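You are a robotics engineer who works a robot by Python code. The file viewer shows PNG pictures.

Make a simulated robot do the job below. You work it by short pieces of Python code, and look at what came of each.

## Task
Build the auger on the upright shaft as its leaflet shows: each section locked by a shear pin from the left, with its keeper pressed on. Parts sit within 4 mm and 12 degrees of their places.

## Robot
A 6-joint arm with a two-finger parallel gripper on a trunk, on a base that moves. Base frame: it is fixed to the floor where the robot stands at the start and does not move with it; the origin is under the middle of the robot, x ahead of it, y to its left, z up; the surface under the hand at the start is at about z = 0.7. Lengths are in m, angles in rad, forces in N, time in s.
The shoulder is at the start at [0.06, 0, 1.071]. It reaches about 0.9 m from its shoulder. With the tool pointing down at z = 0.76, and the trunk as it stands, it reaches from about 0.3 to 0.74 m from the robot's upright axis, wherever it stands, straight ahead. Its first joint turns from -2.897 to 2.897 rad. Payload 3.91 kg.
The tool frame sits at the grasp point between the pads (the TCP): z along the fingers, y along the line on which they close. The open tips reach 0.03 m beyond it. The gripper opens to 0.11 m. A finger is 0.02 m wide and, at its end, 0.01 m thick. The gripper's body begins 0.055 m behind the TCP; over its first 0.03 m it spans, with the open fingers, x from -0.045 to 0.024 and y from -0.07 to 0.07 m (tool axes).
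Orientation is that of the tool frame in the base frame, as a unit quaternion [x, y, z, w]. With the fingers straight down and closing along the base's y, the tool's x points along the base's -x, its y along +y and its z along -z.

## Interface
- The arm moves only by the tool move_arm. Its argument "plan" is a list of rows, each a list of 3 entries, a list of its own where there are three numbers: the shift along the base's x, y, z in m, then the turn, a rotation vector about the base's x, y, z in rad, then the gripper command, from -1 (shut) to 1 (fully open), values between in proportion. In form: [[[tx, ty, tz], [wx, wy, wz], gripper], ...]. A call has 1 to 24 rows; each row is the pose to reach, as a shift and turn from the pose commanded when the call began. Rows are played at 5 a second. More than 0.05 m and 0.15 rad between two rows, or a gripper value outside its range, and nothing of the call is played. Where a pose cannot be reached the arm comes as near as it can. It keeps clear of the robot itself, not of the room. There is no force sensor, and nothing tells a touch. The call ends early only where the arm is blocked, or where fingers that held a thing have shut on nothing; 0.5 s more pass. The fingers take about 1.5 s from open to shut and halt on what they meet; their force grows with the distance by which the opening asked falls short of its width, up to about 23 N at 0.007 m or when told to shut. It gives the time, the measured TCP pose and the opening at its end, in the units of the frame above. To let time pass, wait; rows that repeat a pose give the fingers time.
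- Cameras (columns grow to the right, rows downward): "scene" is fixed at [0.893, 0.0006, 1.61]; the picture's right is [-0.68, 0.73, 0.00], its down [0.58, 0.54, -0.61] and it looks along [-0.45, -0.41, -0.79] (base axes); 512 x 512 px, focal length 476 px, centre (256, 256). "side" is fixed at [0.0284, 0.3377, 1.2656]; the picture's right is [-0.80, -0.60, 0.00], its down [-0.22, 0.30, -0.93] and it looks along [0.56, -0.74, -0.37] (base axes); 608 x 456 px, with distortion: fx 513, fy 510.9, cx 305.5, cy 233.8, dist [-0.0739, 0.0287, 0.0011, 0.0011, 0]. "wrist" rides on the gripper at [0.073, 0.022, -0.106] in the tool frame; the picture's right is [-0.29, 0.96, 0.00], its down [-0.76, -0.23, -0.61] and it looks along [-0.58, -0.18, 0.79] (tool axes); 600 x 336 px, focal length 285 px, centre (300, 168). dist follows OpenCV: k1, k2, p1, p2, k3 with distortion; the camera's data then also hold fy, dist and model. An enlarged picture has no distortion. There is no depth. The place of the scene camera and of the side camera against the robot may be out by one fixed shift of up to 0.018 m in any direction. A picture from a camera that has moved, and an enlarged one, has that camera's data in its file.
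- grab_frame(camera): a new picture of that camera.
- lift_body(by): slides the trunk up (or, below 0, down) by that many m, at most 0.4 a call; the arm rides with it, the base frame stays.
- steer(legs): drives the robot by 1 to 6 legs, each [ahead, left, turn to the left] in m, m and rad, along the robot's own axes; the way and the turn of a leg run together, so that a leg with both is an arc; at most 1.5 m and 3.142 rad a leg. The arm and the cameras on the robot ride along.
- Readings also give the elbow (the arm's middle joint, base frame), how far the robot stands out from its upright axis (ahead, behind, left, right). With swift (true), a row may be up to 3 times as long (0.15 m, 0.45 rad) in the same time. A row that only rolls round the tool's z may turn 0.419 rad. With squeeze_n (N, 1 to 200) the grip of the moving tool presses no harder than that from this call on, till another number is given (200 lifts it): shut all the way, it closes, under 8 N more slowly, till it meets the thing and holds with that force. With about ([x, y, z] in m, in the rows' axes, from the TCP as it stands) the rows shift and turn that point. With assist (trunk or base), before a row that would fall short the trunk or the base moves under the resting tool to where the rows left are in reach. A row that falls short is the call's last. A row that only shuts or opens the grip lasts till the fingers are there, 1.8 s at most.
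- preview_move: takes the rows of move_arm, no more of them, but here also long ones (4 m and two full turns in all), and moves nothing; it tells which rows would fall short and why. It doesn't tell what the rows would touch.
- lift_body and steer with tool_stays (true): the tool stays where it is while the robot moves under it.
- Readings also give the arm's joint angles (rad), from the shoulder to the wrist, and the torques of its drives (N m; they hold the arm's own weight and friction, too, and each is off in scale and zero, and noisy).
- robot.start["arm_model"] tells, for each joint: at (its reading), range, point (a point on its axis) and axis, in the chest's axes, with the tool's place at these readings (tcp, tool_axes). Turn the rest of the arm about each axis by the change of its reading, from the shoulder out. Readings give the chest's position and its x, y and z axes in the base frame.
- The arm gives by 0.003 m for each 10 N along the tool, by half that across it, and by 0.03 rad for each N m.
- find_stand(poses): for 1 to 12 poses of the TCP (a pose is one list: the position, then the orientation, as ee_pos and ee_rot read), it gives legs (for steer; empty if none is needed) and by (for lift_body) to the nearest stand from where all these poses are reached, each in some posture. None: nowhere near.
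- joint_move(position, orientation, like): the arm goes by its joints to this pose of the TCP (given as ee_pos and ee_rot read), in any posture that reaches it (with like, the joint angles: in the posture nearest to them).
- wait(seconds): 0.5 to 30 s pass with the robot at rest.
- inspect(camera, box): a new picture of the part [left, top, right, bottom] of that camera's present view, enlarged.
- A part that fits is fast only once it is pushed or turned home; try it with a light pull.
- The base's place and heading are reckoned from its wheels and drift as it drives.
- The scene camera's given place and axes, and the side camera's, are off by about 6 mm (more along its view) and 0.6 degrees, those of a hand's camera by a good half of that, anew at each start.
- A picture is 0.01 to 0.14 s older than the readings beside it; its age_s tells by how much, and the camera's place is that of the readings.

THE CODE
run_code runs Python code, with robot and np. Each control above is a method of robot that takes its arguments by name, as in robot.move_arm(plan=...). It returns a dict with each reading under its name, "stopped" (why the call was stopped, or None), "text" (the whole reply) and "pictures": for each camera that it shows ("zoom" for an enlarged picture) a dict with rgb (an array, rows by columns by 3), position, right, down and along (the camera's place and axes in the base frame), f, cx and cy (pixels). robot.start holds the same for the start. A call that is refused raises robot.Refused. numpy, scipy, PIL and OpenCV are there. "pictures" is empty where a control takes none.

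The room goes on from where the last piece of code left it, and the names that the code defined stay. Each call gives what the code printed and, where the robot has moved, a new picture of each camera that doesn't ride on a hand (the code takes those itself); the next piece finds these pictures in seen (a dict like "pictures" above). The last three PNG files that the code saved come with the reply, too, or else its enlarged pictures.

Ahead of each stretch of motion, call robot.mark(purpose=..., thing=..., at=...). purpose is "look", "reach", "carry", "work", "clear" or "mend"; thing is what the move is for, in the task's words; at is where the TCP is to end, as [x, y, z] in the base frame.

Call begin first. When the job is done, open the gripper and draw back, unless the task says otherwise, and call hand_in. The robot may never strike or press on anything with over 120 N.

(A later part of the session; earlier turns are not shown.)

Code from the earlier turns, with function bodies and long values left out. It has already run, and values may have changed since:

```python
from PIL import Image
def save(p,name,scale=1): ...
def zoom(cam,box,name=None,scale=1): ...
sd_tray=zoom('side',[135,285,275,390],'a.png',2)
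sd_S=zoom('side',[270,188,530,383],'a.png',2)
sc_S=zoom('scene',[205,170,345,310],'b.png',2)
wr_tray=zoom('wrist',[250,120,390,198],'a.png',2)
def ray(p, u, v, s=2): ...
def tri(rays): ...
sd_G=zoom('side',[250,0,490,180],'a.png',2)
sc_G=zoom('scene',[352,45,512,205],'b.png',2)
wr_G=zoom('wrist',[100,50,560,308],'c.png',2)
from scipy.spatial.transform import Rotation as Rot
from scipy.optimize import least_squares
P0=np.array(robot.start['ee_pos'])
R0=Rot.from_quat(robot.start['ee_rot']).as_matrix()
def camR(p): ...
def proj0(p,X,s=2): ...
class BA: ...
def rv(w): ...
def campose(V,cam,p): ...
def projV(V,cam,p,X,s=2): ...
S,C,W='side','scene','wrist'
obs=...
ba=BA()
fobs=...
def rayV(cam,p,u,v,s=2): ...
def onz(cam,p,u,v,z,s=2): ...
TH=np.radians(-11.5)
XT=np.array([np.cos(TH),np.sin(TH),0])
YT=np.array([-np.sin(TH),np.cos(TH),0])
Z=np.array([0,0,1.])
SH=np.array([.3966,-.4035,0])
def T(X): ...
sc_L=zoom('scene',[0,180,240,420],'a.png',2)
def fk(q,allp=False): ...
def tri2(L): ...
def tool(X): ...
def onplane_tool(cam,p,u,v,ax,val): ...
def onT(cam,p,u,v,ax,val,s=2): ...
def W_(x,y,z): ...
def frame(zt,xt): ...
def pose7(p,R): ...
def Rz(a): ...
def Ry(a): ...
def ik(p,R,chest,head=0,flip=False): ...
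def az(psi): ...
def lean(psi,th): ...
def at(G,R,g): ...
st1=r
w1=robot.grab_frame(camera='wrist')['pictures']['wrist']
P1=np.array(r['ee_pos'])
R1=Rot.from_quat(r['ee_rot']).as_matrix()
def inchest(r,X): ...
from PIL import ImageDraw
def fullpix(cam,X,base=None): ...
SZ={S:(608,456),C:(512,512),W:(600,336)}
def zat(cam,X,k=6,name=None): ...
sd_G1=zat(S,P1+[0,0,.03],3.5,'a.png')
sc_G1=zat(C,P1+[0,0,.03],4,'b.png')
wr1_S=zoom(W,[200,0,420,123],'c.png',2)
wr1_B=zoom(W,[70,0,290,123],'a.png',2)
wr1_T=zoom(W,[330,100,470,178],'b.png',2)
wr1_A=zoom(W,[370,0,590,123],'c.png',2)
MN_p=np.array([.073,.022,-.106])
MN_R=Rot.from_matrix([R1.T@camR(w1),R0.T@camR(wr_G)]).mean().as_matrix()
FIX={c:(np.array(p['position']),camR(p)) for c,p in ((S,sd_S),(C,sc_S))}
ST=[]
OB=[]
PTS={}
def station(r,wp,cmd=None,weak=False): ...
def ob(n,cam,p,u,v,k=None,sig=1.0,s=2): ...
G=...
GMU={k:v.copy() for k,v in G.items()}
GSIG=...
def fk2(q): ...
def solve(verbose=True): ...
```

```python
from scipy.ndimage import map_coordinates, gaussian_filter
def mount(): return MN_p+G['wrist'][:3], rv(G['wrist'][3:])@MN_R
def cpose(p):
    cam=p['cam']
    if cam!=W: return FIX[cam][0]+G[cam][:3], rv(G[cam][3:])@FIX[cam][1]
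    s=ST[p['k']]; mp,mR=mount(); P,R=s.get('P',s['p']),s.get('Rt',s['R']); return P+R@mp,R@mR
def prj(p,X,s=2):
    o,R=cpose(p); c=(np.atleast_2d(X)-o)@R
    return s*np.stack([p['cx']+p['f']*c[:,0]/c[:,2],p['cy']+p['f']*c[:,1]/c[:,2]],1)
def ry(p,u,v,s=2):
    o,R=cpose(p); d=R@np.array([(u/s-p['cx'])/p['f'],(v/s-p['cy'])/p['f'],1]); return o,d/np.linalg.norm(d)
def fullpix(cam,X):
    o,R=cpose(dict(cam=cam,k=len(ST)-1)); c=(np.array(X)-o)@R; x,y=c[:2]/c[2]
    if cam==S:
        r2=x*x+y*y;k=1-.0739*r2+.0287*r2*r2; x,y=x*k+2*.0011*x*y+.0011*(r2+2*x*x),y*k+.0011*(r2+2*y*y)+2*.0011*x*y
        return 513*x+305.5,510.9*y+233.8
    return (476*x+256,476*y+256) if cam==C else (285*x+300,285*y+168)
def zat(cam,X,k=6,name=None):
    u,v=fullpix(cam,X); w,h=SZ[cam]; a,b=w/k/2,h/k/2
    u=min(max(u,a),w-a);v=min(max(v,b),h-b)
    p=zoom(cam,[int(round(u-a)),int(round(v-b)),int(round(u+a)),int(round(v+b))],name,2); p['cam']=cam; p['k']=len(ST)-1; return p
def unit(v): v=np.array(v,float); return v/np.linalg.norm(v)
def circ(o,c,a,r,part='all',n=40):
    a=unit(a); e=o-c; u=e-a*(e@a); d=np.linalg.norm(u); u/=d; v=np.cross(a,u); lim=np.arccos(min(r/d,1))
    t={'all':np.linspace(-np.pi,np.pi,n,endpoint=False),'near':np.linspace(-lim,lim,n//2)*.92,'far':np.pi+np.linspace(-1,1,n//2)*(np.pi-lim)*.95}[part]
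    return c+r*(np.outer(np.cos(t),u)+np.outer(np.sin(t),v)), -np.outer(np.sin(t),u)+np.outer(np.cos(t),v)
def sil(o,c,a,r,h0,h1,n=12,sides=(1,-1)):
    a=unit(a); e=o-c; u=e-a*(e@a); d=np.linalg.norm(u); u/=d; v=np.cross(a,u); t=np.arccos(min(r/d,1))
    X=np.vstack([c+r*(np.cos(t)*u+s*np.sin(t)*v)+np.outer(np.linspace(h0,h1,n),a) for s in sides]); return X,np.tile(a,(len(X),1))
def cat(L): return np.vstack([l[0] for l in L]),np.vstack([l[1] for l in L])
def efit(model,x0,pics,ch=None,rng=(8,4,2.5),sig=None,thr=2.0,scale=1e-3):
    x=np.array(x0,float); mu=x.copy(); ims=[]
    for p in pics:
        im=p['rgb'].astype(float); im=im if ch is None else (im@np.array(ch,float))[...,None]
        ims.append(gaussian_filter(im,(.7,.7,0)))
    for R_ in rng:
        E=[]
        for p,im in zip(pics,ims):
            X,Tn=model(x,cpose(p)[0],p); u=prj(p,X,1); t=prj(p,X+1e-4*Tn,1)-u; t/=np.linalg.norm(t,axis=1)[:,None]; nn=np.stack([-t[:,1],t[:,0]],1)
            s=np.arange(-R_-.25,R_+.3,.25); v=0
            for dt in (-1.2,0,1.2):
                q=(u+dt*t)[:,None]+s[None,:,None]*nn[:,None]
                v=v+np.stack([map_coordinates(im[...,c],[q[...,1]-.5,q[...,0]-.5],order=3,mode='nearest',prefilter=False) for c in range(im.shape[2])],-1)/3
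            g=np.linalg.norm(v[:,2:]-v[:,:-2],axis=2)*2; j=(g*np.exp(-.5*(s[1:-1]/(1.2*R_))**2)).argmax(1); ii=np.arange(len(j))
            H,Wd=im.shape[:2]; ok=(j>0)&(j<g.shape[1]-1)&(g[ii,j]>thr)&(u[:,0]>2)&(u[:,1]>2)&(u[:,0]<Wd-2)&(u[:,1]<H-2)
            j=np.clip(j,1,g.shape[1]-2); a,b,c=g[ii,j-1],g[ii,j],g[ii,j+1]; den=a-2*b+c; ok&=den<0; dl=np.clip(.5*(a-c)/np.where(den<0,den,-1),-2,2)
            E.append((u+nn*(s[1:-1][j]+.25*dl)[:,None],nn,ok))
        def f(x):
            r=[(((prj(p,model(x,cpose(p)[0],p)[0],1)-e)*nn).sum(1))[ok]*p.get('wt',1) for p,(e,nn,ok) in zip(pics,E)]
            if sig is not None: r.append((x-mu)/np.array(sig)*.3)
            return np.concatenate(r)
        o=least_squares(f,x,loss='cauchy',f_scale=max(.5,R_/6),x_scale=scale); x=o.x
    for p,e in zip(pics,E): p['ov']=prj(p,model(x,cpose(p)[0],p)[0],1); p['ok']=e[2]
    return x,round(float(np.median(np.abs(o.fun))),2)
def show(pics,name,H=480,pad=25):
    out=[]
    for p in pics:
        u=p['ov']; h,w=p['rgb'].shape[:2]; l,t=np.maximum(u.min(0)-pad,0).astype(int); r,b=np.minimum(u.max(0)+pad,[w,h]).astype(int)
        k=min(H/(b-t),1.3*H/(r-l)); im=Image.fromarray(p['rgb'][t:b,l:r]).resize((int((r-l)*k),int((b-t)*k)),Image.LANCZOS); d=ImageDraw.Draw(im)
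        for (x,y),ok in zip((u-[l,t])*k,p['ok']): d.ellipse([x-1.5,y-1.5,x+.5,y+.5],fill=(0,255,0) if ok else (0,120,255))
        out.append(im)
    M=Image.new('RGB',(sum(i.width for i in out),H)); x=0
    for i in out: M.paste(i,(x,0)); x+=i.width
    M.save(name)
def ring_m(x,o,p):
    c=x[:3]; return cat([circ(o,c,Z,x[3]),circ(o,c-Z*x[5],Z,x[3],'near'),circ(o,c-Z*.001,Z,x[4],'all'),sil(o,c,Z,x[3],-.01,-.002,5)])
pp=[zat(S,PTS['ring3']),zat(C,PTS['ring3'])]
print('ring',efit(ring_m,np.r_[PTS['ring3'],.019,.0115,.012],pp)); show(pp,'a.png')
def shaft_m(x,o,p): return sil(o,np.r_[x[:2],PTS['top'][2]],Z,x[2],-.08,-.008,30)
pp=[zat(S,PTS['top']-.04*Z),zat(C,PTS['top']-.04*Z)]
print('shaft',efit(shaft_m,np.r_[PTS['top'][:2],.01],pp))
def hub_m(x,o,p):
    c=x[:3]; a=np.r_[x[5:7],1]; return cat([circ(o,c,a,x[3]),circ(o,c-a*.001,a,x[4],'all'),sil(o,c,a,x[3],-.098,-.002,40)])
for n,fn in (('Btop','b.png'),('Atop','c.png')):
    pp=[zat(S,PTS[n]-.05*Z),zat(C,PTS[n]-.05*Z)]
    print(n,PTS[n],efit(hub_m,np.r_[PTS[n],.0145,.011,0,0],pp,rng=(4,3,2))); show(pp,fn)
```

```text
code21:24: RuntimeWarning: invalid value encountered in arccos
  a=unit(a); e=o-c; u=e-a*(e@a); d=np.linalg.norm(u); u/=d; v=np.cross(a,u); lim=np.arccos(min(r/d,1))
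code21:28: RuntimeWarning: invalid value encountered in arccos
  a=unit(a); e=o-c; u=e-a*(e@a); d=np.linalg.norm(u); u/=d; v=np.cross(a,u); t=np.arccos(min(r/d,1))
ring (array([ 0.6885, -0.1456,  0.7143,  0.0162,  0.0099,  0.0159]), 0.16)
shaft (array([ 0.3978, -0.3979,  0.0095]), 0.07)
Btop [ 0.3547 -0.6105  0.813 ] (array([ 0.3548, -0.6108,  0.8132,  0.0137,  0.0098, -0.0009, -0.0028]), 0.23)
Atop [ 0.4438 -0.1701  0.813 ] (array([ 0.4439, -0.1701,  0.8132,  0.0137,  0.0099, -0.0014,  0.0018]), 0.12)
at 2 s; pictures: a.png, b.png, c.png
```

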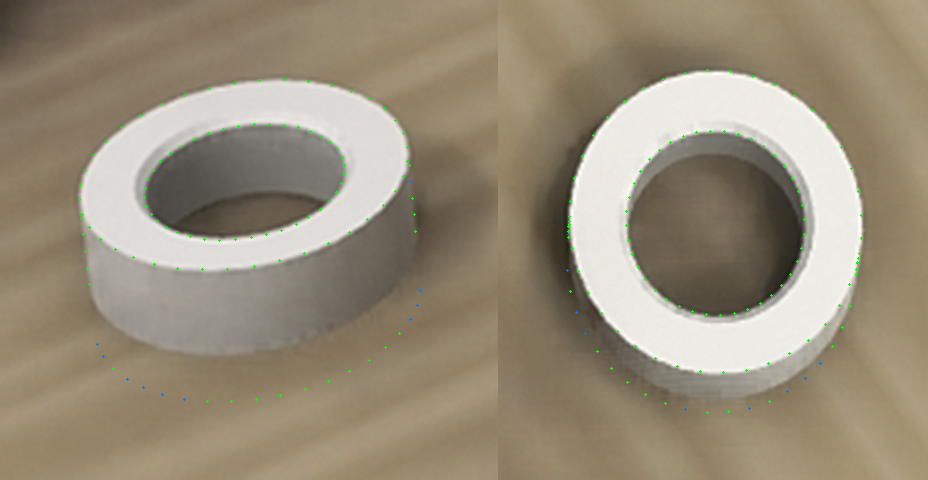

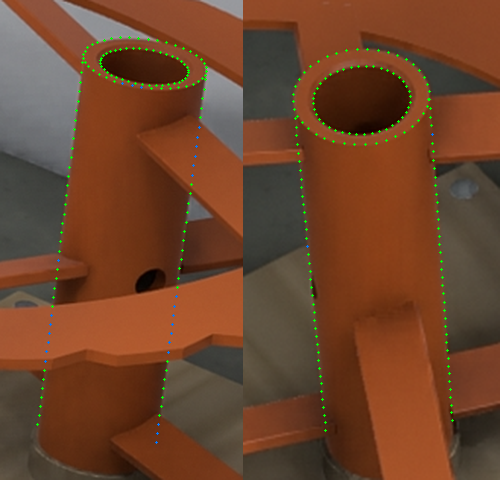

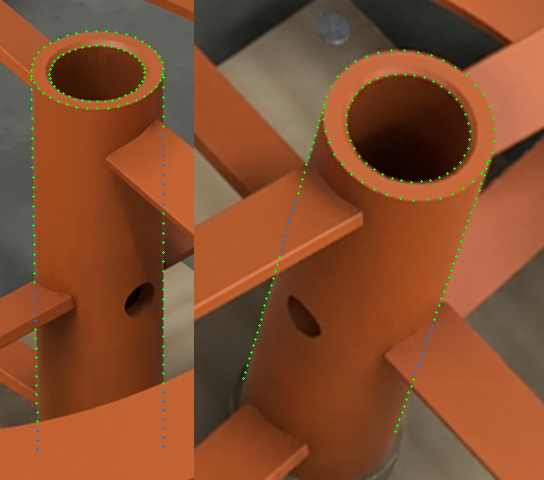

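```python
import warnings; warnings.filterwarnings('ignore')
from scipy.spatial.transform import Slerp
def upd_frame():
    global SH,TH,XT,YT
    SH=np.r_[PTS['top'][:2],0]
    v=[PTS['Atop']-PTS['Btop'],PTS['n1']-PTS['n3'],PTS['n2']-PTS['n4'],PTS['b1']-PTS['b4'],PTS['b2']-PTS['b3'],PTS['Bn1']-PTS['Bn3']]
    s=np.sum(v[1:],0); TH=np.arctan2(s[1],s[0])-np.pi/2; XT=np.array([np.cos(TH),np.sin(TH),0]); YT=np.cross(Z,XT)
    return [round(float(np.degrees(np.arctan2(a[1],a[0]))-90),2) for a in v],np.degrees(TH)
print(upd_frame())
def cyl_pts(c,r,z0,z1,dz=.005):
    t=np.linspace(0,2*np.pi,16,endpoint=False); return np.array([[c[0]+r*np.cos(a),c[1]+r*np.sin(a),z] for a in t for z in np.linspace(z0,z1,max(2,int((z1-z0)/dz)+1))])
def sec_pts(c,psi):
    L=[]
    for o in (0,180):
        for a in np.linspace(-180,0,61):
            for r in (.074,.082,.09,.098,.105): L.append(c+r*az(psi+o+a)+Z*(.043+.086*a/180))
        for a in (-175,-90,-5):
            for r in np.linspace(.014,.074,13):
                for s in (-.007,0,.007): L.append(c+r*az(psi+o+a)+s*az(psi+o+a+90)+Z*(.043+.086*a/180+s*.33))
    return np.vstack([L,cyl_pts(c,.0137,c[2]-.05,c[2]+.05)])
def psiT(a,b): d=T(PTS[a])-T(PTS[b]); return np.degrees(np.arctan2(d[1],d[0]))
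def build_scene():
    zt=PTS['ring3'][2]-.010
    SC={'shaft':cyl_pts(SH,.0095,.74,PTS['top'][2]),'boss':cyl_pts(SH,.019,.70,.741),
    'A':sec_pts(PTS['Atop']-.05*Z,psiT('At2','At1')),'B':sec_pts(PTS['Btop']-.05*Z,psiT('Bt2','Bt1')),
    'leaf':np.array([W_(.2214+.151*a+.047*b,.074+.019*a-.415*b,.70+.262*a) for a in np.linspace(0,1,25) for b in np.linspace(0,1,35)])}
    for n,r in dict(ring1=.016,ring2=.016,ring3=.016,k1=.008,k2=.008,p1=.008,p2=.008,bush=.016).items(): SC[n]=cyl_pts(PTS[n],r,zt,PTS[n][2])
    SC['bush']=np.vstack([SC['bush'],cyl_pts(PTS['bush'],.023,zt,zt+.006)])
    SC['holders']=np.vstack([cyl_pts(PTS[n],.0095,zt,zt+.026) for n in('p1','p2')])
    return SC
SC=build_scene(); print(psiT('At2','At1'),psiT('Ab2','Ab1'),psiT('Bt2','Bt1'),psiT('Bb2','Bb1'))
def gboxes(w):
    B=[([-.024,-.057,-.105],[.024,.057,-.055]),([-.047,-.017,-.1],[-.02,.017,-.058]),([.058,.003,-.145],[.098,.043,-.1])]
    for s in (1,-1):
        for x,t,z0,z1 in ((.01,.01,0,.03),(.01,.016,-.045,0),(.012,.021,-.067,-.045)):
            ys=sorted([s*w/2,s*(w/2+t)]); B.append(([-x,ys[0],z0],[x,ys[1],z1]))
    return np.array(B)
def segd(X,a,b):
    t=np.clip((X-a)@(b-a)/((b-a)@(b-a)),0,1); return np.linalg.norm(X-a-np.outer(t,b-a),axis=1)
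CHEST=np.array([.0025,-.2245,1.0706]); HEAD=.008
def clear(p,R,w,skip=(),chest=None):
    chest=CHEST if chest is None else chest
    q=ik(p,R,chest,HEAD); out={}
    if q is None: return None,{'ik':-1}
    sh=chest+Rz(HEAD)@[.06,0,0]; el=sh+Rz(HEAD-q[0])@Ry(q[1])@[-.03,0,.364]; wr=p-.205*R[:,2]
    caps=[(p-.145*R[:,2],wr,.05),(wr,wr+1e-4,.062),(wr,el,.058),(el,sh,.075)]; B=gboxes(w)
    for n,X in SC.items():
        if n in skip: continue
        Y=(X-p)@R; d=np.maximum(B[:,None,0]-Y,Y-B[:,None,1]); d=np.linalg.norm(np.maximum(d,0),axis=2)+np.minimum(d.max(2),0)
        out[n]=min([d.min()]+[segd(X,a,b).min()-r for a,b,r in caps])
    cs=np.array([[b[i,0],b[j,1],b[k,2]] for b in B for i in(0,1) for j in(0,1) for k in(0,1)])@R.T+p
    out['table']=min([cs[:,2].min()]+[min(a[2],b[2])-r for a,b,r in caps])-.704
    out['wall']=min([((cs-SH)@YT).min()]+[min((a-SH)@YT,(b-SH)@YT)-r for a,b,r in caps])+.365
    return q,out
def g_of(w): return float(np.clip(w/.055-1,-1,1))
CMD=dict(p=ST[1]['P'].copy(),R=ST[1]['Rt'].copy(),g=1.0)
def path(wps,v=.04,om=.125,blend=2,pt=(0,0,0)):
    """wps: (point, R, grip[, v]); the tool point pt runs through them; corners are rounded over ~blend rows"""
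    pt=np.array(pt,float); P=[CMD['p']+CMD['R']@pt]+[np.array(w[0],float) for w in wps]; Rs=[CMD['R']]+[w[1] for w in wps]; gs=[CMD['g']]
    for w in wps: gs.append(gs[-1] if w[2] is None else w[2])
    t=[0]
    for i,w in enumerate(wps): t.append(t[-1]+max(np.linalg.norm(P[i+1]-P[i])/(w[3] if len(w)>3 else v),Rot.from_matrix(Rs[i+1]@Rs[i].T).magnitude()/om,1e-3))
    n=max(1,int(np.ceil(t[-1]+blend-.3))); sl=Slerp(t,Rot.from_matrix(Rs)); P=np.array(P); rows=[]
    for i in range(1,n+1):
        tt=np.clip(i/n*(t[-1]+blend)-np.linspace(0,blend,9),0,t[-1]); R=sl(tt).mean().as_matrix()
        rows.append((np.array([np.interp(tt,t,P[:,k]).mean() for k in range(3)])-R@pt,R,float(np.interp(tt,t,gs).mean())))
    return rows
def check(rows,skip=(),w=None,chest=None,qs=False):
    best={};Q=[]
    for i,(p,R,g) in enumerate(rows):
        q,o=clear(p,R,(g+1)*.055 if w is None else w,skip,chest)
        if q is not None: Q.append(q[[0,1,3,4,5,6]])
        for n,d in o.items():
            if n not in best or d<best[n][0]: best[n]=(d,i+1)
    print(len(rows),'rows; clear mm',{n:(round(1000*float(d),1),i) for n,(d,i) in best.items() if d<.05})
    Q=np.array(Q); print(' q min',Q.min(0).round(2),'max',Q.max(0).round(2),'step',np.abs(np.diff(Q,axis=0)).max(0).round(2) if len(Q)>1 else '')
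    if qs: print(Q.round(2))
def mkplan(rows): return [[[float(x) for x in p-CMD['p']],[float(x) for x in Rot.from_matrix(R@CMD['R'].T).as_rotvec()],float(np.clip(g,-1,1))] for p,R,g in rows]
LOG=[]
def run(rows,**kw):
    global last
    nch=int(np.ceil(len(rows)/24)); 
    for ch in np.array_split(np.arange(len(rows)),nch):
        rr=[rows[i] for i in ch]; last=r=robot.move_arm(plan=mkplan(rr),**kw)
        CMD.update(p=rr[-1][0].copy(),R=rr[-1][1].copy(),g=rr[-1][2]); LOG.append((dict(CMD),{k:v for k,v in r.items() if k!='pictures'}))
        if r['stopped']: print('STOPPED',r['text']); raise RuntimeError(r['stopped'])
    pf,Rf=fk2(r['joint angles']); ch=np.r_[CHEST[:2],1.1496-r['trunk travel left (down, up)'][1]]; pf=ch+Rz(HEAD)@pf; Rf=Rz(HEAD)@Rf
    print('t',r['t'],'w',r['width'],'read-cmd',(1000*(r['ee_pos']-CMD['p'])).round(1),(1000*(Rot.from_quat(r['ee_rot'])*Rot.from_matrix(CMD['R'].T)).as_rotvec()).round(0),'fk-cmd',(1000*(pf-CMD['p'])).round(1),(1000*Rot.from_matrix(Rf@CMD['R'].T).as_rotvec()).round(0),'trunk',r['trunk travel left (down, up)'][1],'\n  q',r['joint angles'],'tau',r['joint torques'])
    return r
def here():
    wp=robot.grab_frame(camera=W)['pictures'][W]; k=station(last,wp,cmd=dict(CMD)); wp['cam']=W; wp['k']=k
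    s=ST[k]; s['P']=(s['p']+s['pc'])/2; s['Rt']=Rot.from_matrix([s['R'],s['Rc']]).mean().as_matrix(); return wp
gR=np.array([.01-.0035*np.sin(np.radians(42)),0,.03-.0035*np.cos(np.radians(42))])
Rr=lean(150,42); Gr=PTS['ring3']-.005*Z
rows=path([(Gr+.17*Z-.03*XT,Rr,g_of(.052)),(Gr+.04*Z,Rr,None,.03)],pt=gR); check(rows,qs=True)
check([(at(Gr,Rr,gR),Rr,g_of(.052))])
print(robot.preview_move(plan=mkplan(rows))['text'])
```

```text
([-11.43, -11.35, -11.36, -11.44, -11.43, -11.38], np.float64(-11.37509649961288))
179.83232109152732 -179.88498594557652 154.83705777165892 154.69509294742556
18 rows; clear mm {'ring2': (37.7, 18), 'ring3': (33.1, 18), 'p2': (23.5, 18), 'holders': (35.8, 18), 'table': (41.5, 18)}
 q min [-0.34  0.13  1.12 -1.17  0.61 -0.51] max [0.52 1.3  1.75 0.   1.39 1.99] step [0.09 0.11 0.11 0.17 0.13 0.28]
[[ 0.52  0.13  1.61  0.    1.39 -0.51]
 [ 0.46  0.14  1.65  0.    1.29 -0.4 ]
 [ 0.37  0.16  1.69 -0.01  1.16 -0.24]
 [ 0.27  0.2   1.72 -0.04  1.03 -0.07]
 [ 0.18  0.25  1.74 -0.1   0.91  0.11]
 [ 0.09  0.31  1.75 -0.18  0.79  0.32]
 [ 0.01  0.39  1.74 -0.3   0.7   0.56]
 [-0.07  0.48  1.71 -0.45  0.64  0.82]
 [-0.15  0.57  1.66 -0.62  0.61  1.1 ]
 [-0.21  0.68  1.6  -0.78  0.62  1.36]
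 [-0.27  0.79  1.51 -0.91  0.66  1.58]
 [-0.32  0.9   1.4  -0.99  0.71  1.74]
 [-0.34  0.99  1.32 -1.04  0.74  1.84]
 [-0.34  1.07  1.27 -1.08  0.73  1.89]
 [-0.34  1.14  1.23 -1.12  0.71  1.93]
 [-0.33  1.22  1.18 -1.15  0.7   1.96]
 [-0.33  1.28  1.13 -1.16  0.69  1.98]
 [-0.32  1.3   1.12 -1.17  0.68  1.99]]
1 rows; clear mm {'ring2': (12.8, 1), 'ring3': (10.0, 1), 'k2': (44.8, 1), 'p2': (23.0, 1), 'holders': (21.4, 1), 'table': (1.5, 1)}
 q min [-0.32  1.39  1.06 -1.21  0.67  2.04] max [-0.32  1.39  1.06 -1.21  0.67  2.04] step 
every row is in reach
at 2 s; pictures: scene, side
```

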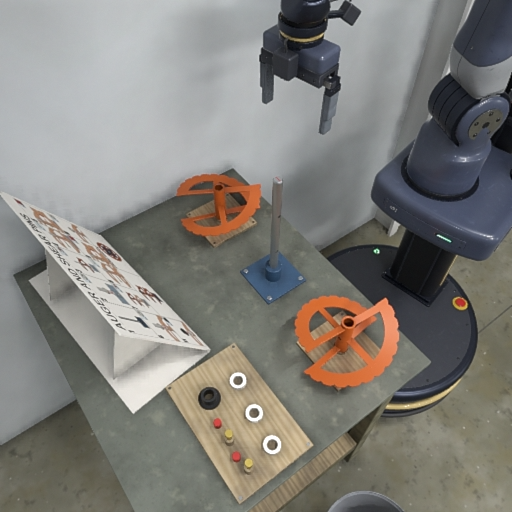

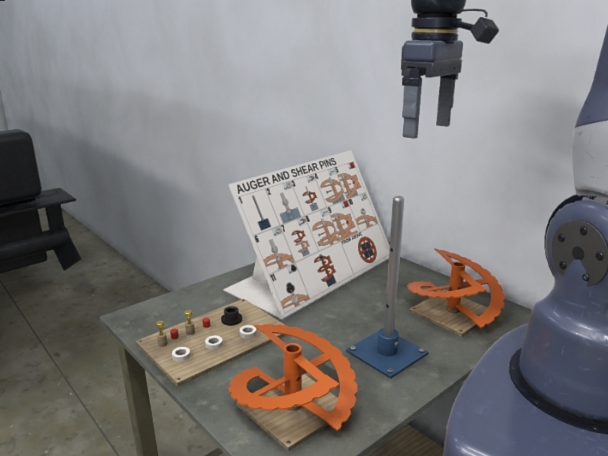

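```python
def mark(purpose,thing,p): robot.mark(purpose=purpose,thing=thing,at=[round(float(x),4) for x in p])
mark('reach','first spacer',at(Gr,Rr,gR))
run(rows); w2=here()
def dots(p,X,name,s=2):
    im=Image.fromarray(p['rgb']); im=im.resize((im.width*s,im.height*s),Image.LANCZOS); d=ImageDraw.Draw(im)
    for x,y in prj(p,X,s): d.ellipse([x-2,y-2,x+1,y+1],fill=(0,255,0))
    im.save(name)
def toolpts(k=-1):
    s=ST[k]; t=G['tool']; D={('f',a,b):[a*t[0],b*(s['w']/2+t[1]),t[2]] for a in(1,-1) for b in(1,-1)}
    D.update({('s',a,j):[a*t[3],np.sign(j)*t[3+abs(j)],t[6]] for a in(1,-1) for j in(2,1,-1,-2)})
    return {n:s['P']+s['Rt']@v for n,v in D.items()}
def pred(p,names=None):
    D=dict(PTS); D.update(toolpts(p['k'])); h,w=p['rgb'].shape[:2]; o,R=cpose(p)
    print(p['cam'],{n:tuple(int(round(a)) for a in u) for n,X in D.items() if (names is None or n in names) and (X-o)@R[:,2]>0 and (0<(u:=prj(p,X)[0])[0]<2*w) and 0<u[1]<2*h})
a2w=zat(W,PTS['ring3']+.02*Z,2.2,'a.png'); a2c=zat(C,CMD['p']+.01*Z,4,'b.png'); a2s=zat(S,CMD['p']+.01*Z,4,'c.png')
for p in (a2w,a2c,a2s): pred(p)
```

```text
t 6.5 w 0.0527 read-cmd [-0.8  0.8 -0.1] [-6.  0.  1.] fk-cmd [-1.8 -1.1 -1.3] [-6.  2. -0.] trunk 0.079 
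  q [-0.325, 1.299, 0.0, 1.121, -1.176, 0.688, 1.993] tau [-0.1, -17.87, -0.06, -4.21, -0.33, 0.29, 0.12]
wrist {'ring2': (223, 400), 'ring3': (570, 182), 'k1': (464, 539), 'k2': (754, 401), 'p1': (633, 645), 'p2': (940, 524), 'bush': (267, 651), 'n1': (1140, 200), 'n3': (293, 642), ('f', 1, 1): (853, 356), ('f', 1, -1): (386, 486), ('f', -1, 1): (883, 504), ('f', -1, -1): (447, 615)}
scene {'ring1': (167, 99), 'ring2': (297, 359), 'ring3': (441, 612), 'k1': (5, 433), 'k2': (155, 700), 'p1': (93, 521), 'p2': (254, 755), 'n2': (731, 608), 'Ab1': (695, 29), ('f', 1, 1): (464, 699), ('f', 1, -1): (431, 441), ('f', -1, 1): (399, 690), ('f', -1, -1): (369, 429), ('s', 1, 2): (849, 672), ('s', 1, 1): (830, 566), ('s', 1, -1): (785, 322), ('s', 1, -2): (767, 227), ('s', -1, 2): (691, 648), ('s', -1, 1): (674, 538), ('s', -1, -1): (633, 286), ('s', -1, -2): (617, 188)}
side {'ring1': (1170, 499), 'ring2': (904, 584), 'ring3': (644, 677), 'k1': (845, 419), 'k2': (592, 509), 'p1': (704, 358), 'p2': (480, 445), 'bush': (1041, 344), 'n1': (321, 593), 'n2': (624, 891), 'n3': (1134, 269), ('f', 1, 1): (511, 579), ('f', 1, -1): (757, 552), ('f', -1, 1): (508, 497), ('f', -1, -1): (752, 471), ('s', 1, 2): (367, 541), ('s', 1, 1): (472, 529), ('s', 1, -1): (722, 501), ('s', 1, -2): (823, 490), ('s', -1, 2): (363, 323), ('s', -1, 1): (465, 312), ('s', -1, -1): (710, 288), ('s', -1, -2): (809, 278)}
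at 7 s; pictures: scene, side, a.png, b.png, c.png
```

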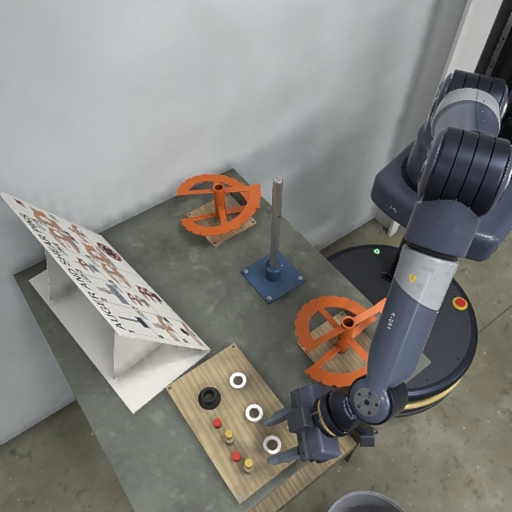

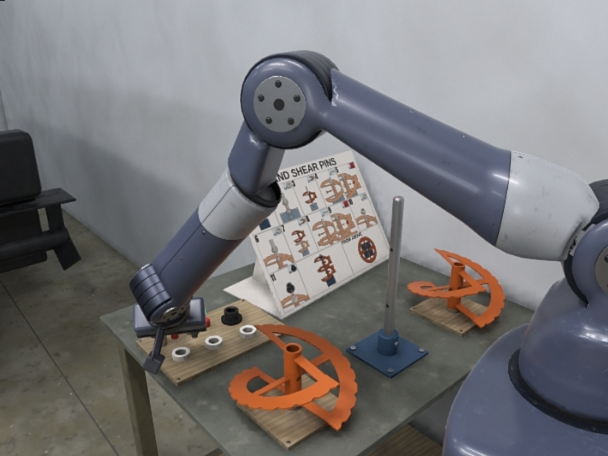

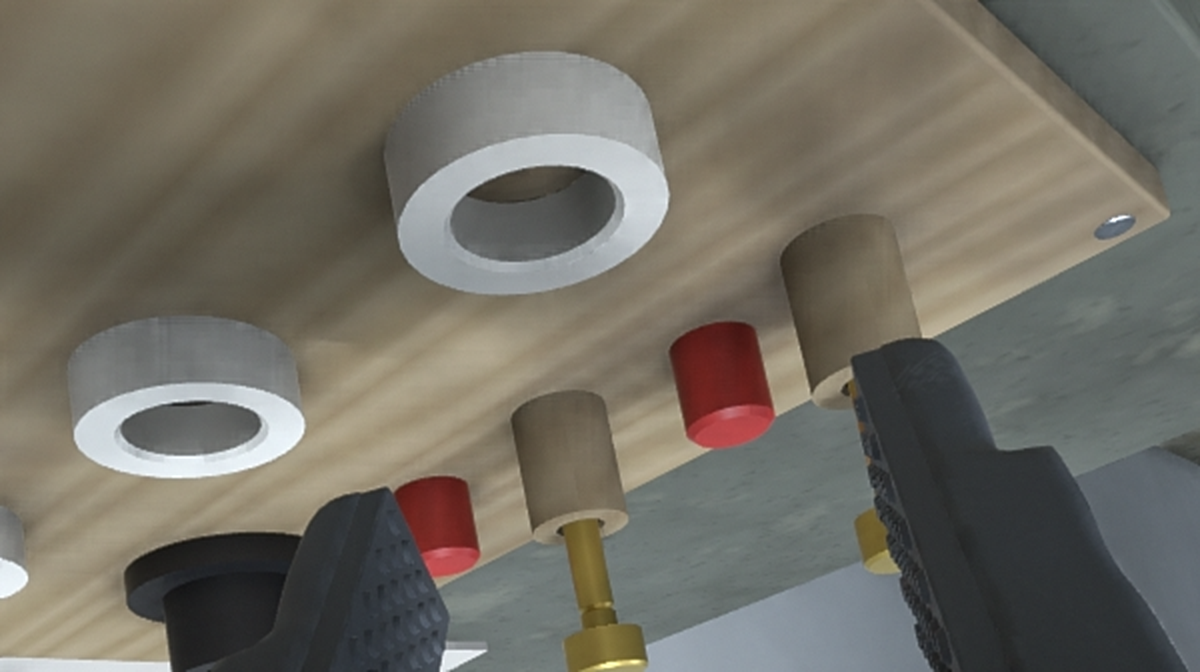

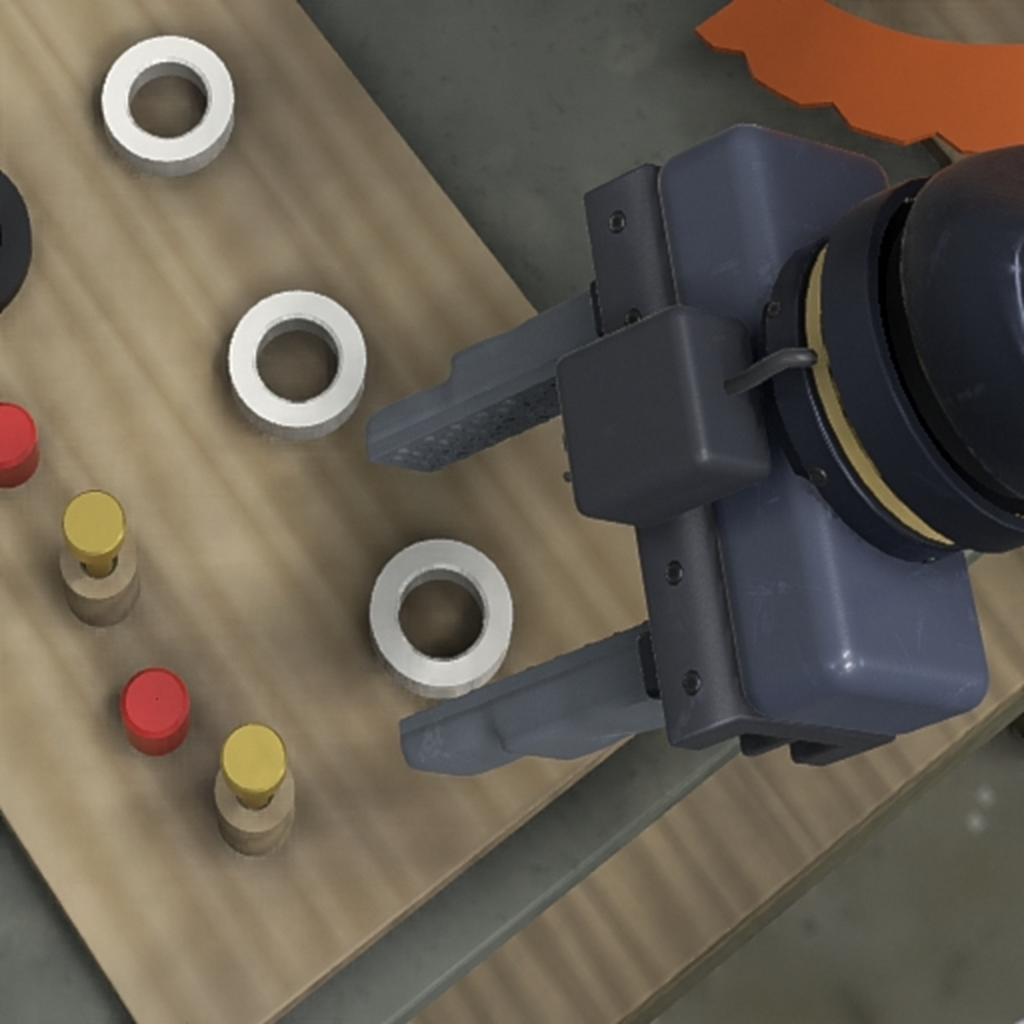

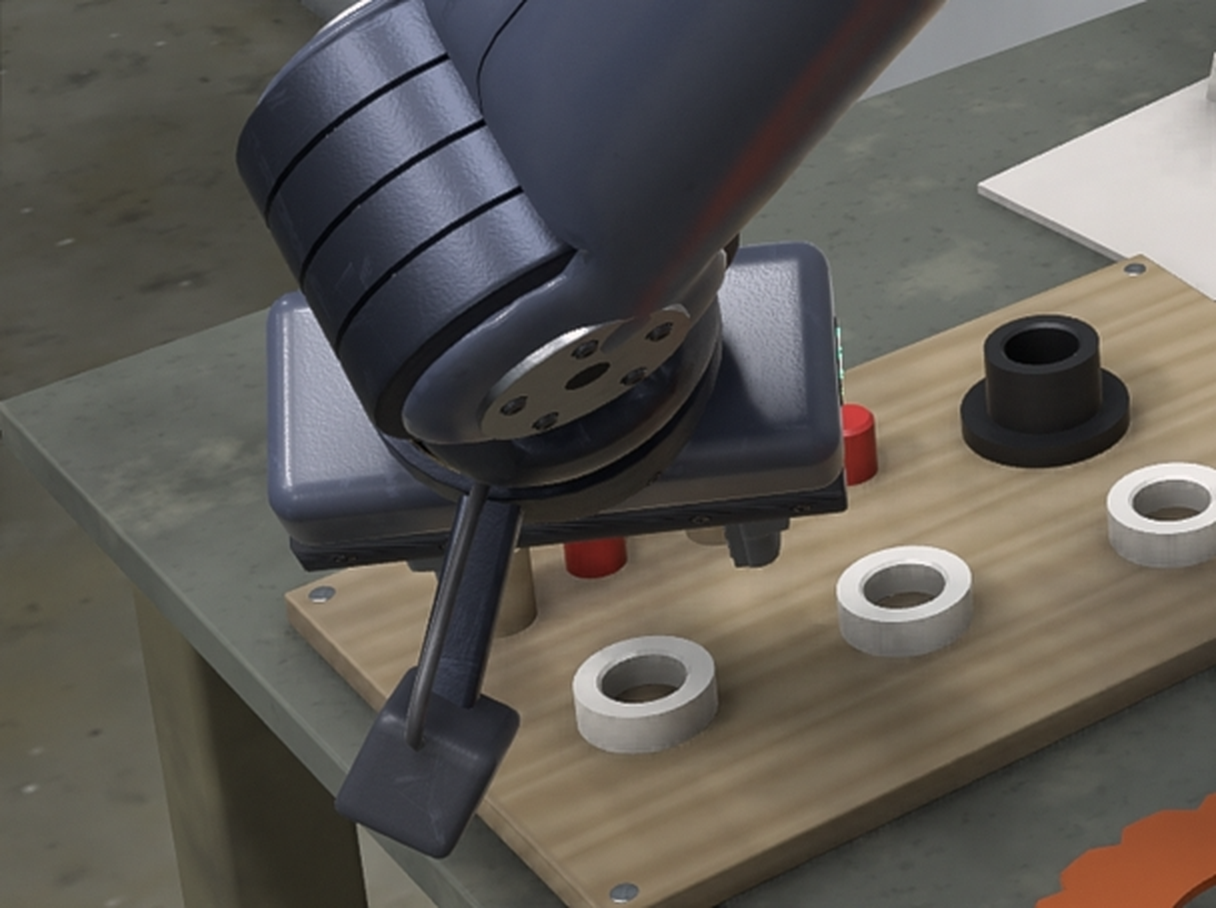

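```python
def onz2(p,u,v,z): o,d=ry(p,u,v); return o+d*(z-o[2])/d[2]
def ring_top(x,o,p): return cat([circ(o,x[:3],Z,.0161),circ(o,x[:3]-Z*.01,Z,.0161,'near')])
for n,uv in (('ring3',(534,217)),('ring2',(190,432))):
    o,d=ry(a2w,*uv); X=o+d*np.linalg.norm(PTS[n]-o)
    x,e=efit(ring_top,X,[a2w]); u=prj(a2w,x)[0]; print(n,x,PTS[n],e,u); ob(n,W,a2w,*u,2,1.5)
ob('k2',W,a2w,730,427,2,2); ob('n1',W,a2w,1115,228,2,2)
for n,u,v in [(('s',-1,2),691,682),(('s',-1,1),674,572),(('s',-1,-2),617,221)]: ob(n,C,a2c,u,v,2,1.2)
for n,u,v in [(('f',-1,1),400,722),(('f',-1,-1),369,460),(('f',1,-1),431,472)]: ob(n,C,a2c,u,v,2,2.5)
for n,u,v in [(('s',1,2),342,557),(('s',1,-1),701,519),(('s',1,-2),801,509)]: ob(n,S,a2s,u,v,2,1.5)
solve(); print(upd_frame())
for s in ST: print(s['x'],s['P'])
print('true-cmd',ST[-1]['P']-CMD['p'],Rot.from_matrix(ST[-1]['Rt']@CMD['R'].T).as_rotvec()); print(ST[-1]['pc']-CMD['p'],last['chest position'],last['chest axes'])
```

```text
ring3 [ 0.6842 -0.1481  0.7189] [ 0.6887 -0.1457  0.714 ] 0.08 [534.8598 222.4364]
ring2 [ 0.6637 -0.2112  0.7189] [ 0.6681 -0.2091  0.714 ] 0.07 [193.0955 434.0087]
rms 0.45 bad []
side [ 0.0079 -0.004   0.0039  0.0029  0.0044  0.0038]
scene [-0.0027 -0.0031 -0.0049  0.0025  0.0002 -0.004 ]
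wrist [-0.0033 -0.0025  0.0064  0.0047 -0.0049  0.0015]
tool [ 0.0096  0.0009  0.0299  0.0232  0.0252  0.046  -0.064 ]
top [ 0.3974 -0.3982  1.0076] [0.7281 0.7276 0.6974]
ring3 [ 0.6851 -0.1488  0.7185] [0.7663 0.7831 0.8879]
Btop [ 0.3547 -0.6086  0.8165] [0.9212 1.0442 0.7899]
k2 [ 0.7429 -0.1819  0.7242] [0.8144 0.8012 0.8995]
([-11.44, -11.35, -11.36, -11.45, -11.45, -11.38], np.float64(-11.38421546743203))
[ 0.0011  0.0019 -0.0016  0.0026 -0.0011  0.0023] [ 0.3561 -0.1783  1.1513]
[-0.0007 -0.0008 -0.      0.0008  0.0006  0.0002] [ 0.3582 -0.4008  1.1512]
[-0.0002 -0.0003 -0.0006  0.0009 -0.0003 -0.0025] [ 0.6782 -0.1369  0.7738]
true-cmd [-0.001   0.0005 -0.0007] [-0.0051  0.0002 -0.0011]
[-0.0014 -0.0005 -0.0011] [0.0021, -0.223, 1.0711] [[1.0, 0.0081, -0.0012], [-0.0081, 1.0, -0.0008], [0.0012, 0.0008, 1.0]]
at 7 s; pictures: none, as the robot has not moved
```

```python
pp=[zat(S,PTS['ring3']),a2w]
print('ring',efit(ring_m,np.r_[PTS['ring3'],.016,.01,.010],pp,rng=(4,3,2)))
def keep_m(x,o,p):
    c=x[:3]; return cat([circ(o,c-Z*.001,Z,x[3],'near'),circ(o,c,Z,x[3]-.001,'far'),circ(o,c-Z*x[4],Z,x[3],'near'),sil(o,c,Z,x[3],-.014,-.002,8)])
pp=[zat(W,PTS['k2']-.008*Z,6),zat(C,PTS['k2'])]
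print('keeper',PTS['k2'],efit(keep_m,np.r_[PTS['k2'],.0078,.016],pp,rng=(10,5,3))); show(pp,'a.png')
def pin_m0(x,o,p):
    c=x[:3]; L=[circ(o,c-Z*.0007,Z,x[3],'far'),circ(o,c-Z*x[4],Z,x[3],'near'),sil(o,c,Z,x[3],-.006,-.001,5)]
    if p['cam']!=C: L.append(sil(o,c,Z,x[5],-.024,-.014,10))
    return cat(L)
sd_tray['cam']=S
pp=[zat(W,PTS['p1']-.02*Z,4,'c.png'),zat(C,PTS['p1']),sd_tray]
print('pin',PTS['p1'],efit(pin_m0,np.r_[PTS['p1'],.007,.007,.003],pp,rng=(8,5,3))); show(pp,'b.png')
```

```text
ring (array([ 0.6854, -0.1491,  0.7183,  0.0161,  0.0098,  0.0101]), 0.19)
keeper [ 0.7429 -0.1819  0.7242] (array([ 0.7433, -0.1818,  0.7246,  0.0075,  0.0158]), 0.2)
pin [ 0.7308 -0.2109  0.7575] (array([ 0.7309, -0.2108,  0.7585,  0.0064,  0.008 ,  0.0031]), 0.2)
at 7 s; pictures: a.png, c.png, b.png
```

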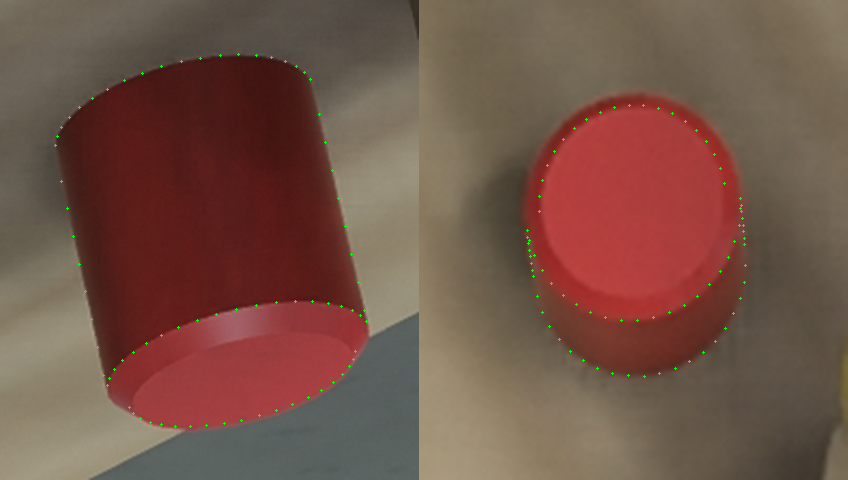

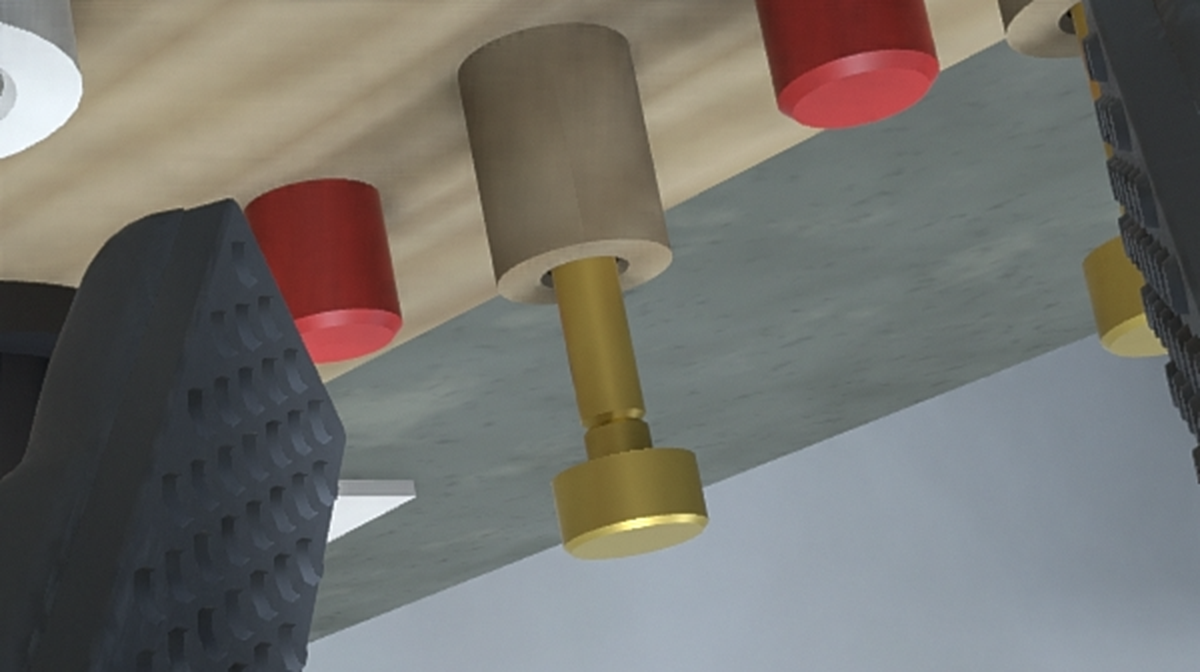

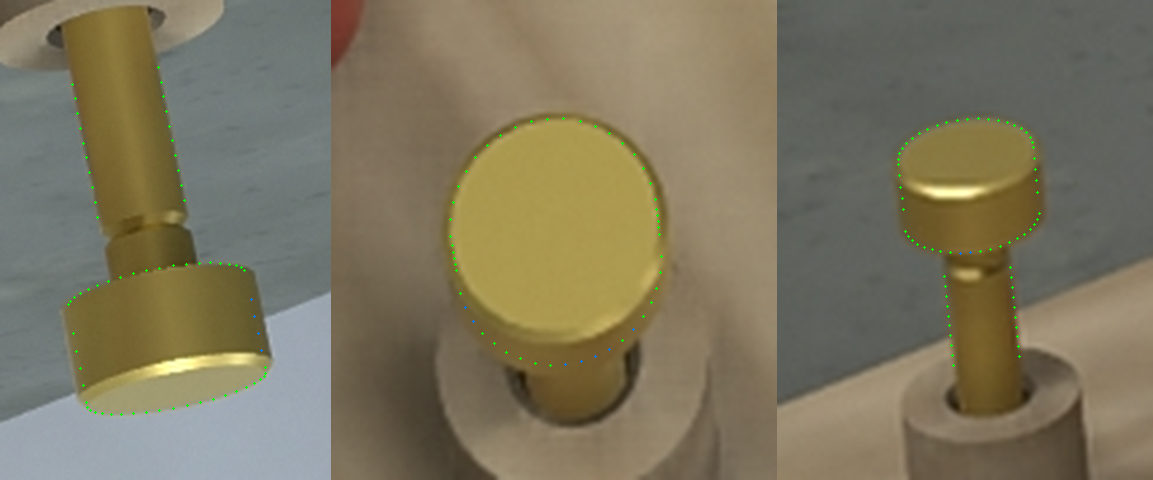

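```python
SC=build_scene()
def off(pt):
    s=ST[-1]; return (s['P']+s['Rt']@pt)-(s['cmd']['p']+s['cmd']['R']@pt)
Gr=np.array([.6853,-.149,.7137]); print(off(gR))
rows=path([(Gr-off(gR),Rr,None,.02)],pt=gR); check(rows)
run(rows)
def grip(w,**kw): return run([(CMD['p'].copy(),CMD['R'].copy(),g_of(w))],**kw)
grip(0); w3=here()
a3w=zat(W,Gr,3,'a.png'); a3c=zat(C,Gr,6,'b.png'); pred(a3c); pred(a3w)
```

```text
[-0.001   0.0003 -0.0007]
4 rows; clear mm {'ring2': (12.3, 4), 'ring3': (9.0, 3), 'k2': (43.1, 4), 'p2': (21.1, 4), 'holders': (19.6, 4), 'table': (6.9, 4)}
 q min [-0.32  1.31  1.08 -1.22  0.67  2.  ] max [-0.32  1.37  1.11 -1.18  0.68  2.05] step [0.   0.03 0.01 0.02 0.01 0.02]
t 7.6 w 0.0527 read-cmd [-1.4 -0.7  0.5] [-6.  0.  1.] fk-cmd [-1.5 -2.3  0.6] [-6. -0. -1.] trunk 0.079 
  q [-0.318, 1.37, 0.0, 1.093, -1.232, 0.668, 2.058] tau [-0.05, -17.84, 0.15, -4.52, -0.36, 0.37, 0.13]
t 8.4 w 0.0311 read-cmd [-2.3 -0.3  1. ] [-3. -5. -1.] fk-cmd [-2.2 -1.5  1. ] [-1. -5.  0.] trunk 0.079 
  q [-0.319, 1.367, 0.0, 1.1, -1.241, 0.663, 2.072] tau [-0.41, -17.57, 0.1, -4.07, -0.3, 0.52, 0.01]
scene {'ring2': (302, 118), 'ring3': (519, 501), 'k2': (89, 633), 'p2': (238, 716), 'n2': (956, 494), ('f', 1, 1): (530, 616), ('f', 1, -1): (503, 391), ('f', -1, 1): (437, 602), ('f', -1, -1): (411, 374), ('s', 1, -1): (1006, 147), ('s', 1, -2): (981, 8), ('s', -1, 2): (869, 623), ('s', -1, 1): (844, 464), ('s', -1, -1): (786, 96)}
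wrist {'ring2': (98, 625), 'ring3': (611, 392), 'k2': (846, 582), ('f', 1, 1): (771, 271), ('f', 1, -1): (390, 377), ('f', -1, 1): (821, 468), ('f', -1, -1): (466, 559)}
at 8 s; pictures: scene, side, a.png, b.png
```

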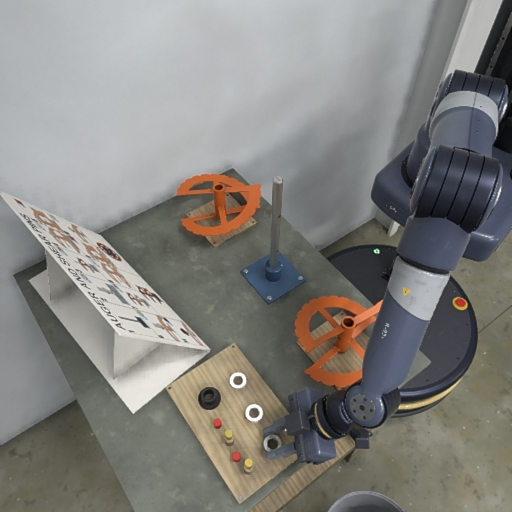

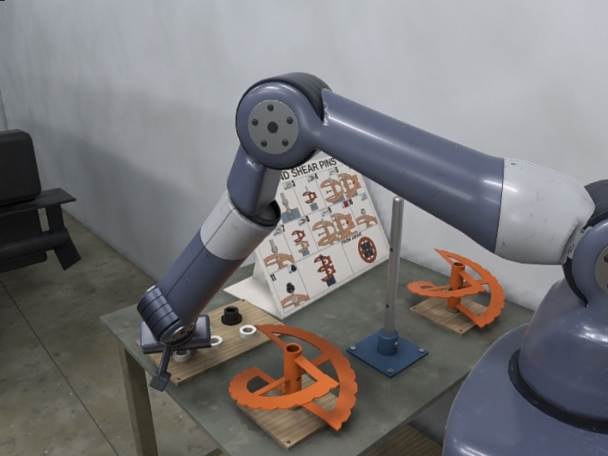

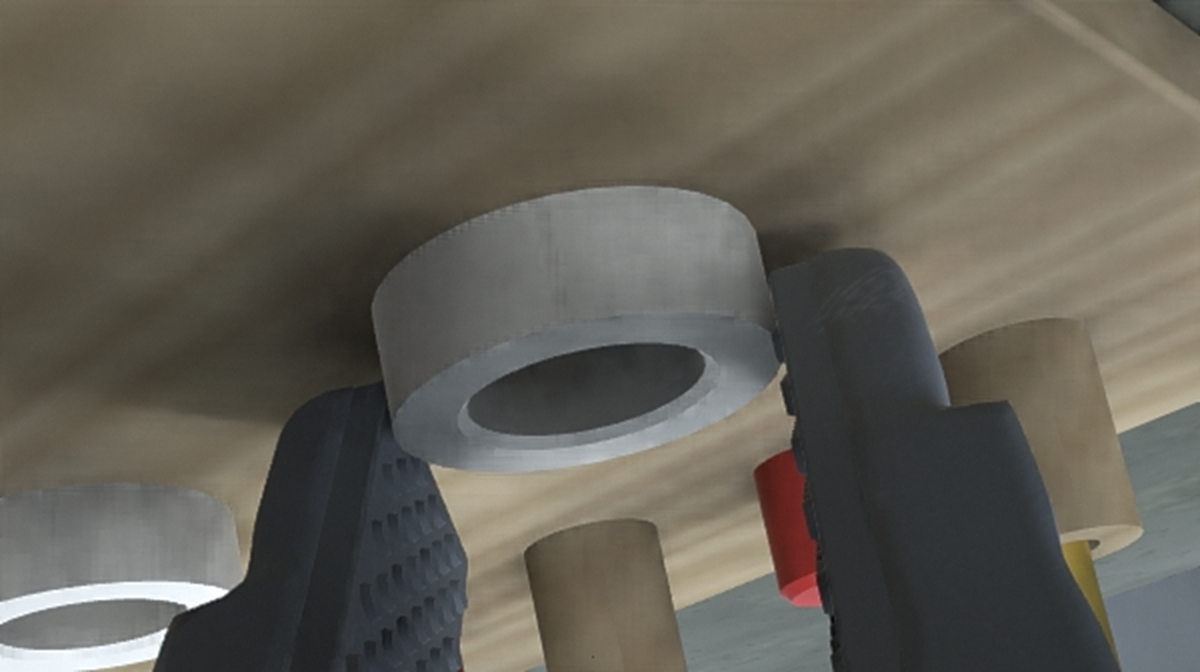

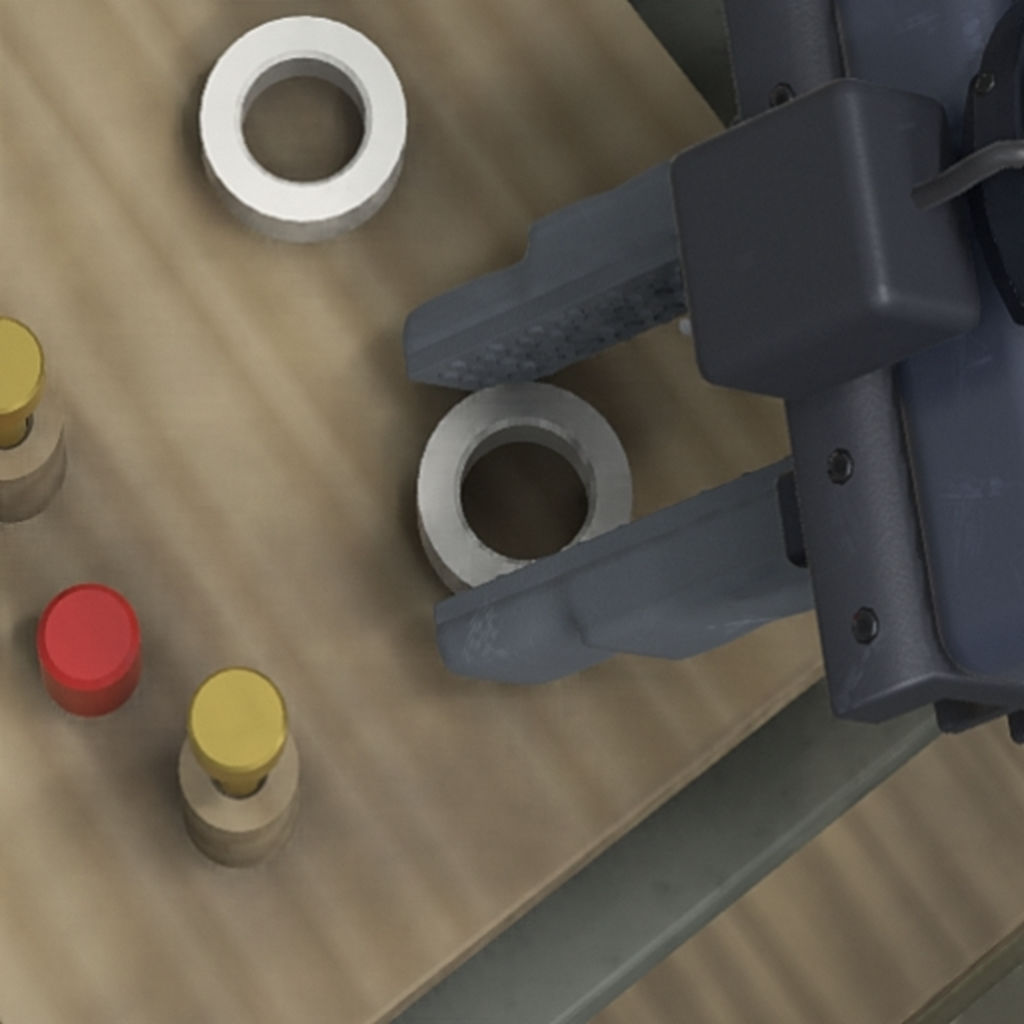

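```python
for n,u,v in [(('s',-1,2),864,625),(('s',-1,1),839,466)]: ob(n,C,a3c,u,v,3,1.2)
ob(('f',1,1),W,a3w,771,272,3,2.5)
x,e=efit(ring_top,PTS['ring2'],[a3w]); ob('ring2',W,a3w,*prj(a3w,x)[0],3,2); print(x,e)
ob('ring2',C,a3c,303.5,118.5); ob('k2',C,a3c,89,634); ob('p2',C,a3c,238,718)
solve()
def ringp_m(x,o,p):
    c=x[:3]; a=unit(np.r_[x[3:5],1]); L=[circ(o,c+a*.005,a,.0161),circ(o,c-a*.005,a,.0161,'near')]
    L.append(circ(o,c+a*.004,a,.00995,'far'))
    return cat(L)
x,e=efit(ringp_m,np.r_[Gr,0,0],[a3w,a3c],rng=(14,8,4,2.5)); print(x,e); show([a3w,a3c],'a.png')
s=ST[-1]; hR=s['Rt'].T@(x[:3]-s['P']); aR=s['Rt'].T@unit(np.r_[x[3:5],1]); print(hR,gR,aR,Rr.T@Z)
```

```text
[ 0.6639 -0.2119  0.7191] 0.13
rms 0.45 bad []
side [ 0.008  -0.0042  0.0039  0.003   0.0044  0.0036]
scene [-0.0029 -0.0035 -0.0053  0.0027  0.0003 -0.0044]
wrist [-0.0033 -0.0026  0.0065  0.0044 -0.0048  0.0014]
tool [ 0.0096  0.0009  0.0299  0.0232  0.0252  0.0459 -0.0639]
top [ 0.3972 -0.398   1.0077] [0.6715 0.6589 0.6547]
ring3 [ 0.6848 -0.1487  0.7188] [0.6045 0.6137 0.6984]
Btop [ 0.3545 -0.6082  0.8166] [0.8622 0.9459 0.6643]
k2 [ 0.7427 -0.1819  0.7244] [0.621  0.6237 0.7098]
[ 0.6831 -0.1489  0.7141 -0.0035 -0.0073] 0.32
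[0.0094 0.0001 0.0271] [0.0077 0.     0.0274] [-0.6743 -0.0045 -0.7385] [-0.6691 -0.     -0.7431]
at 8 s; pictures: a.png
```

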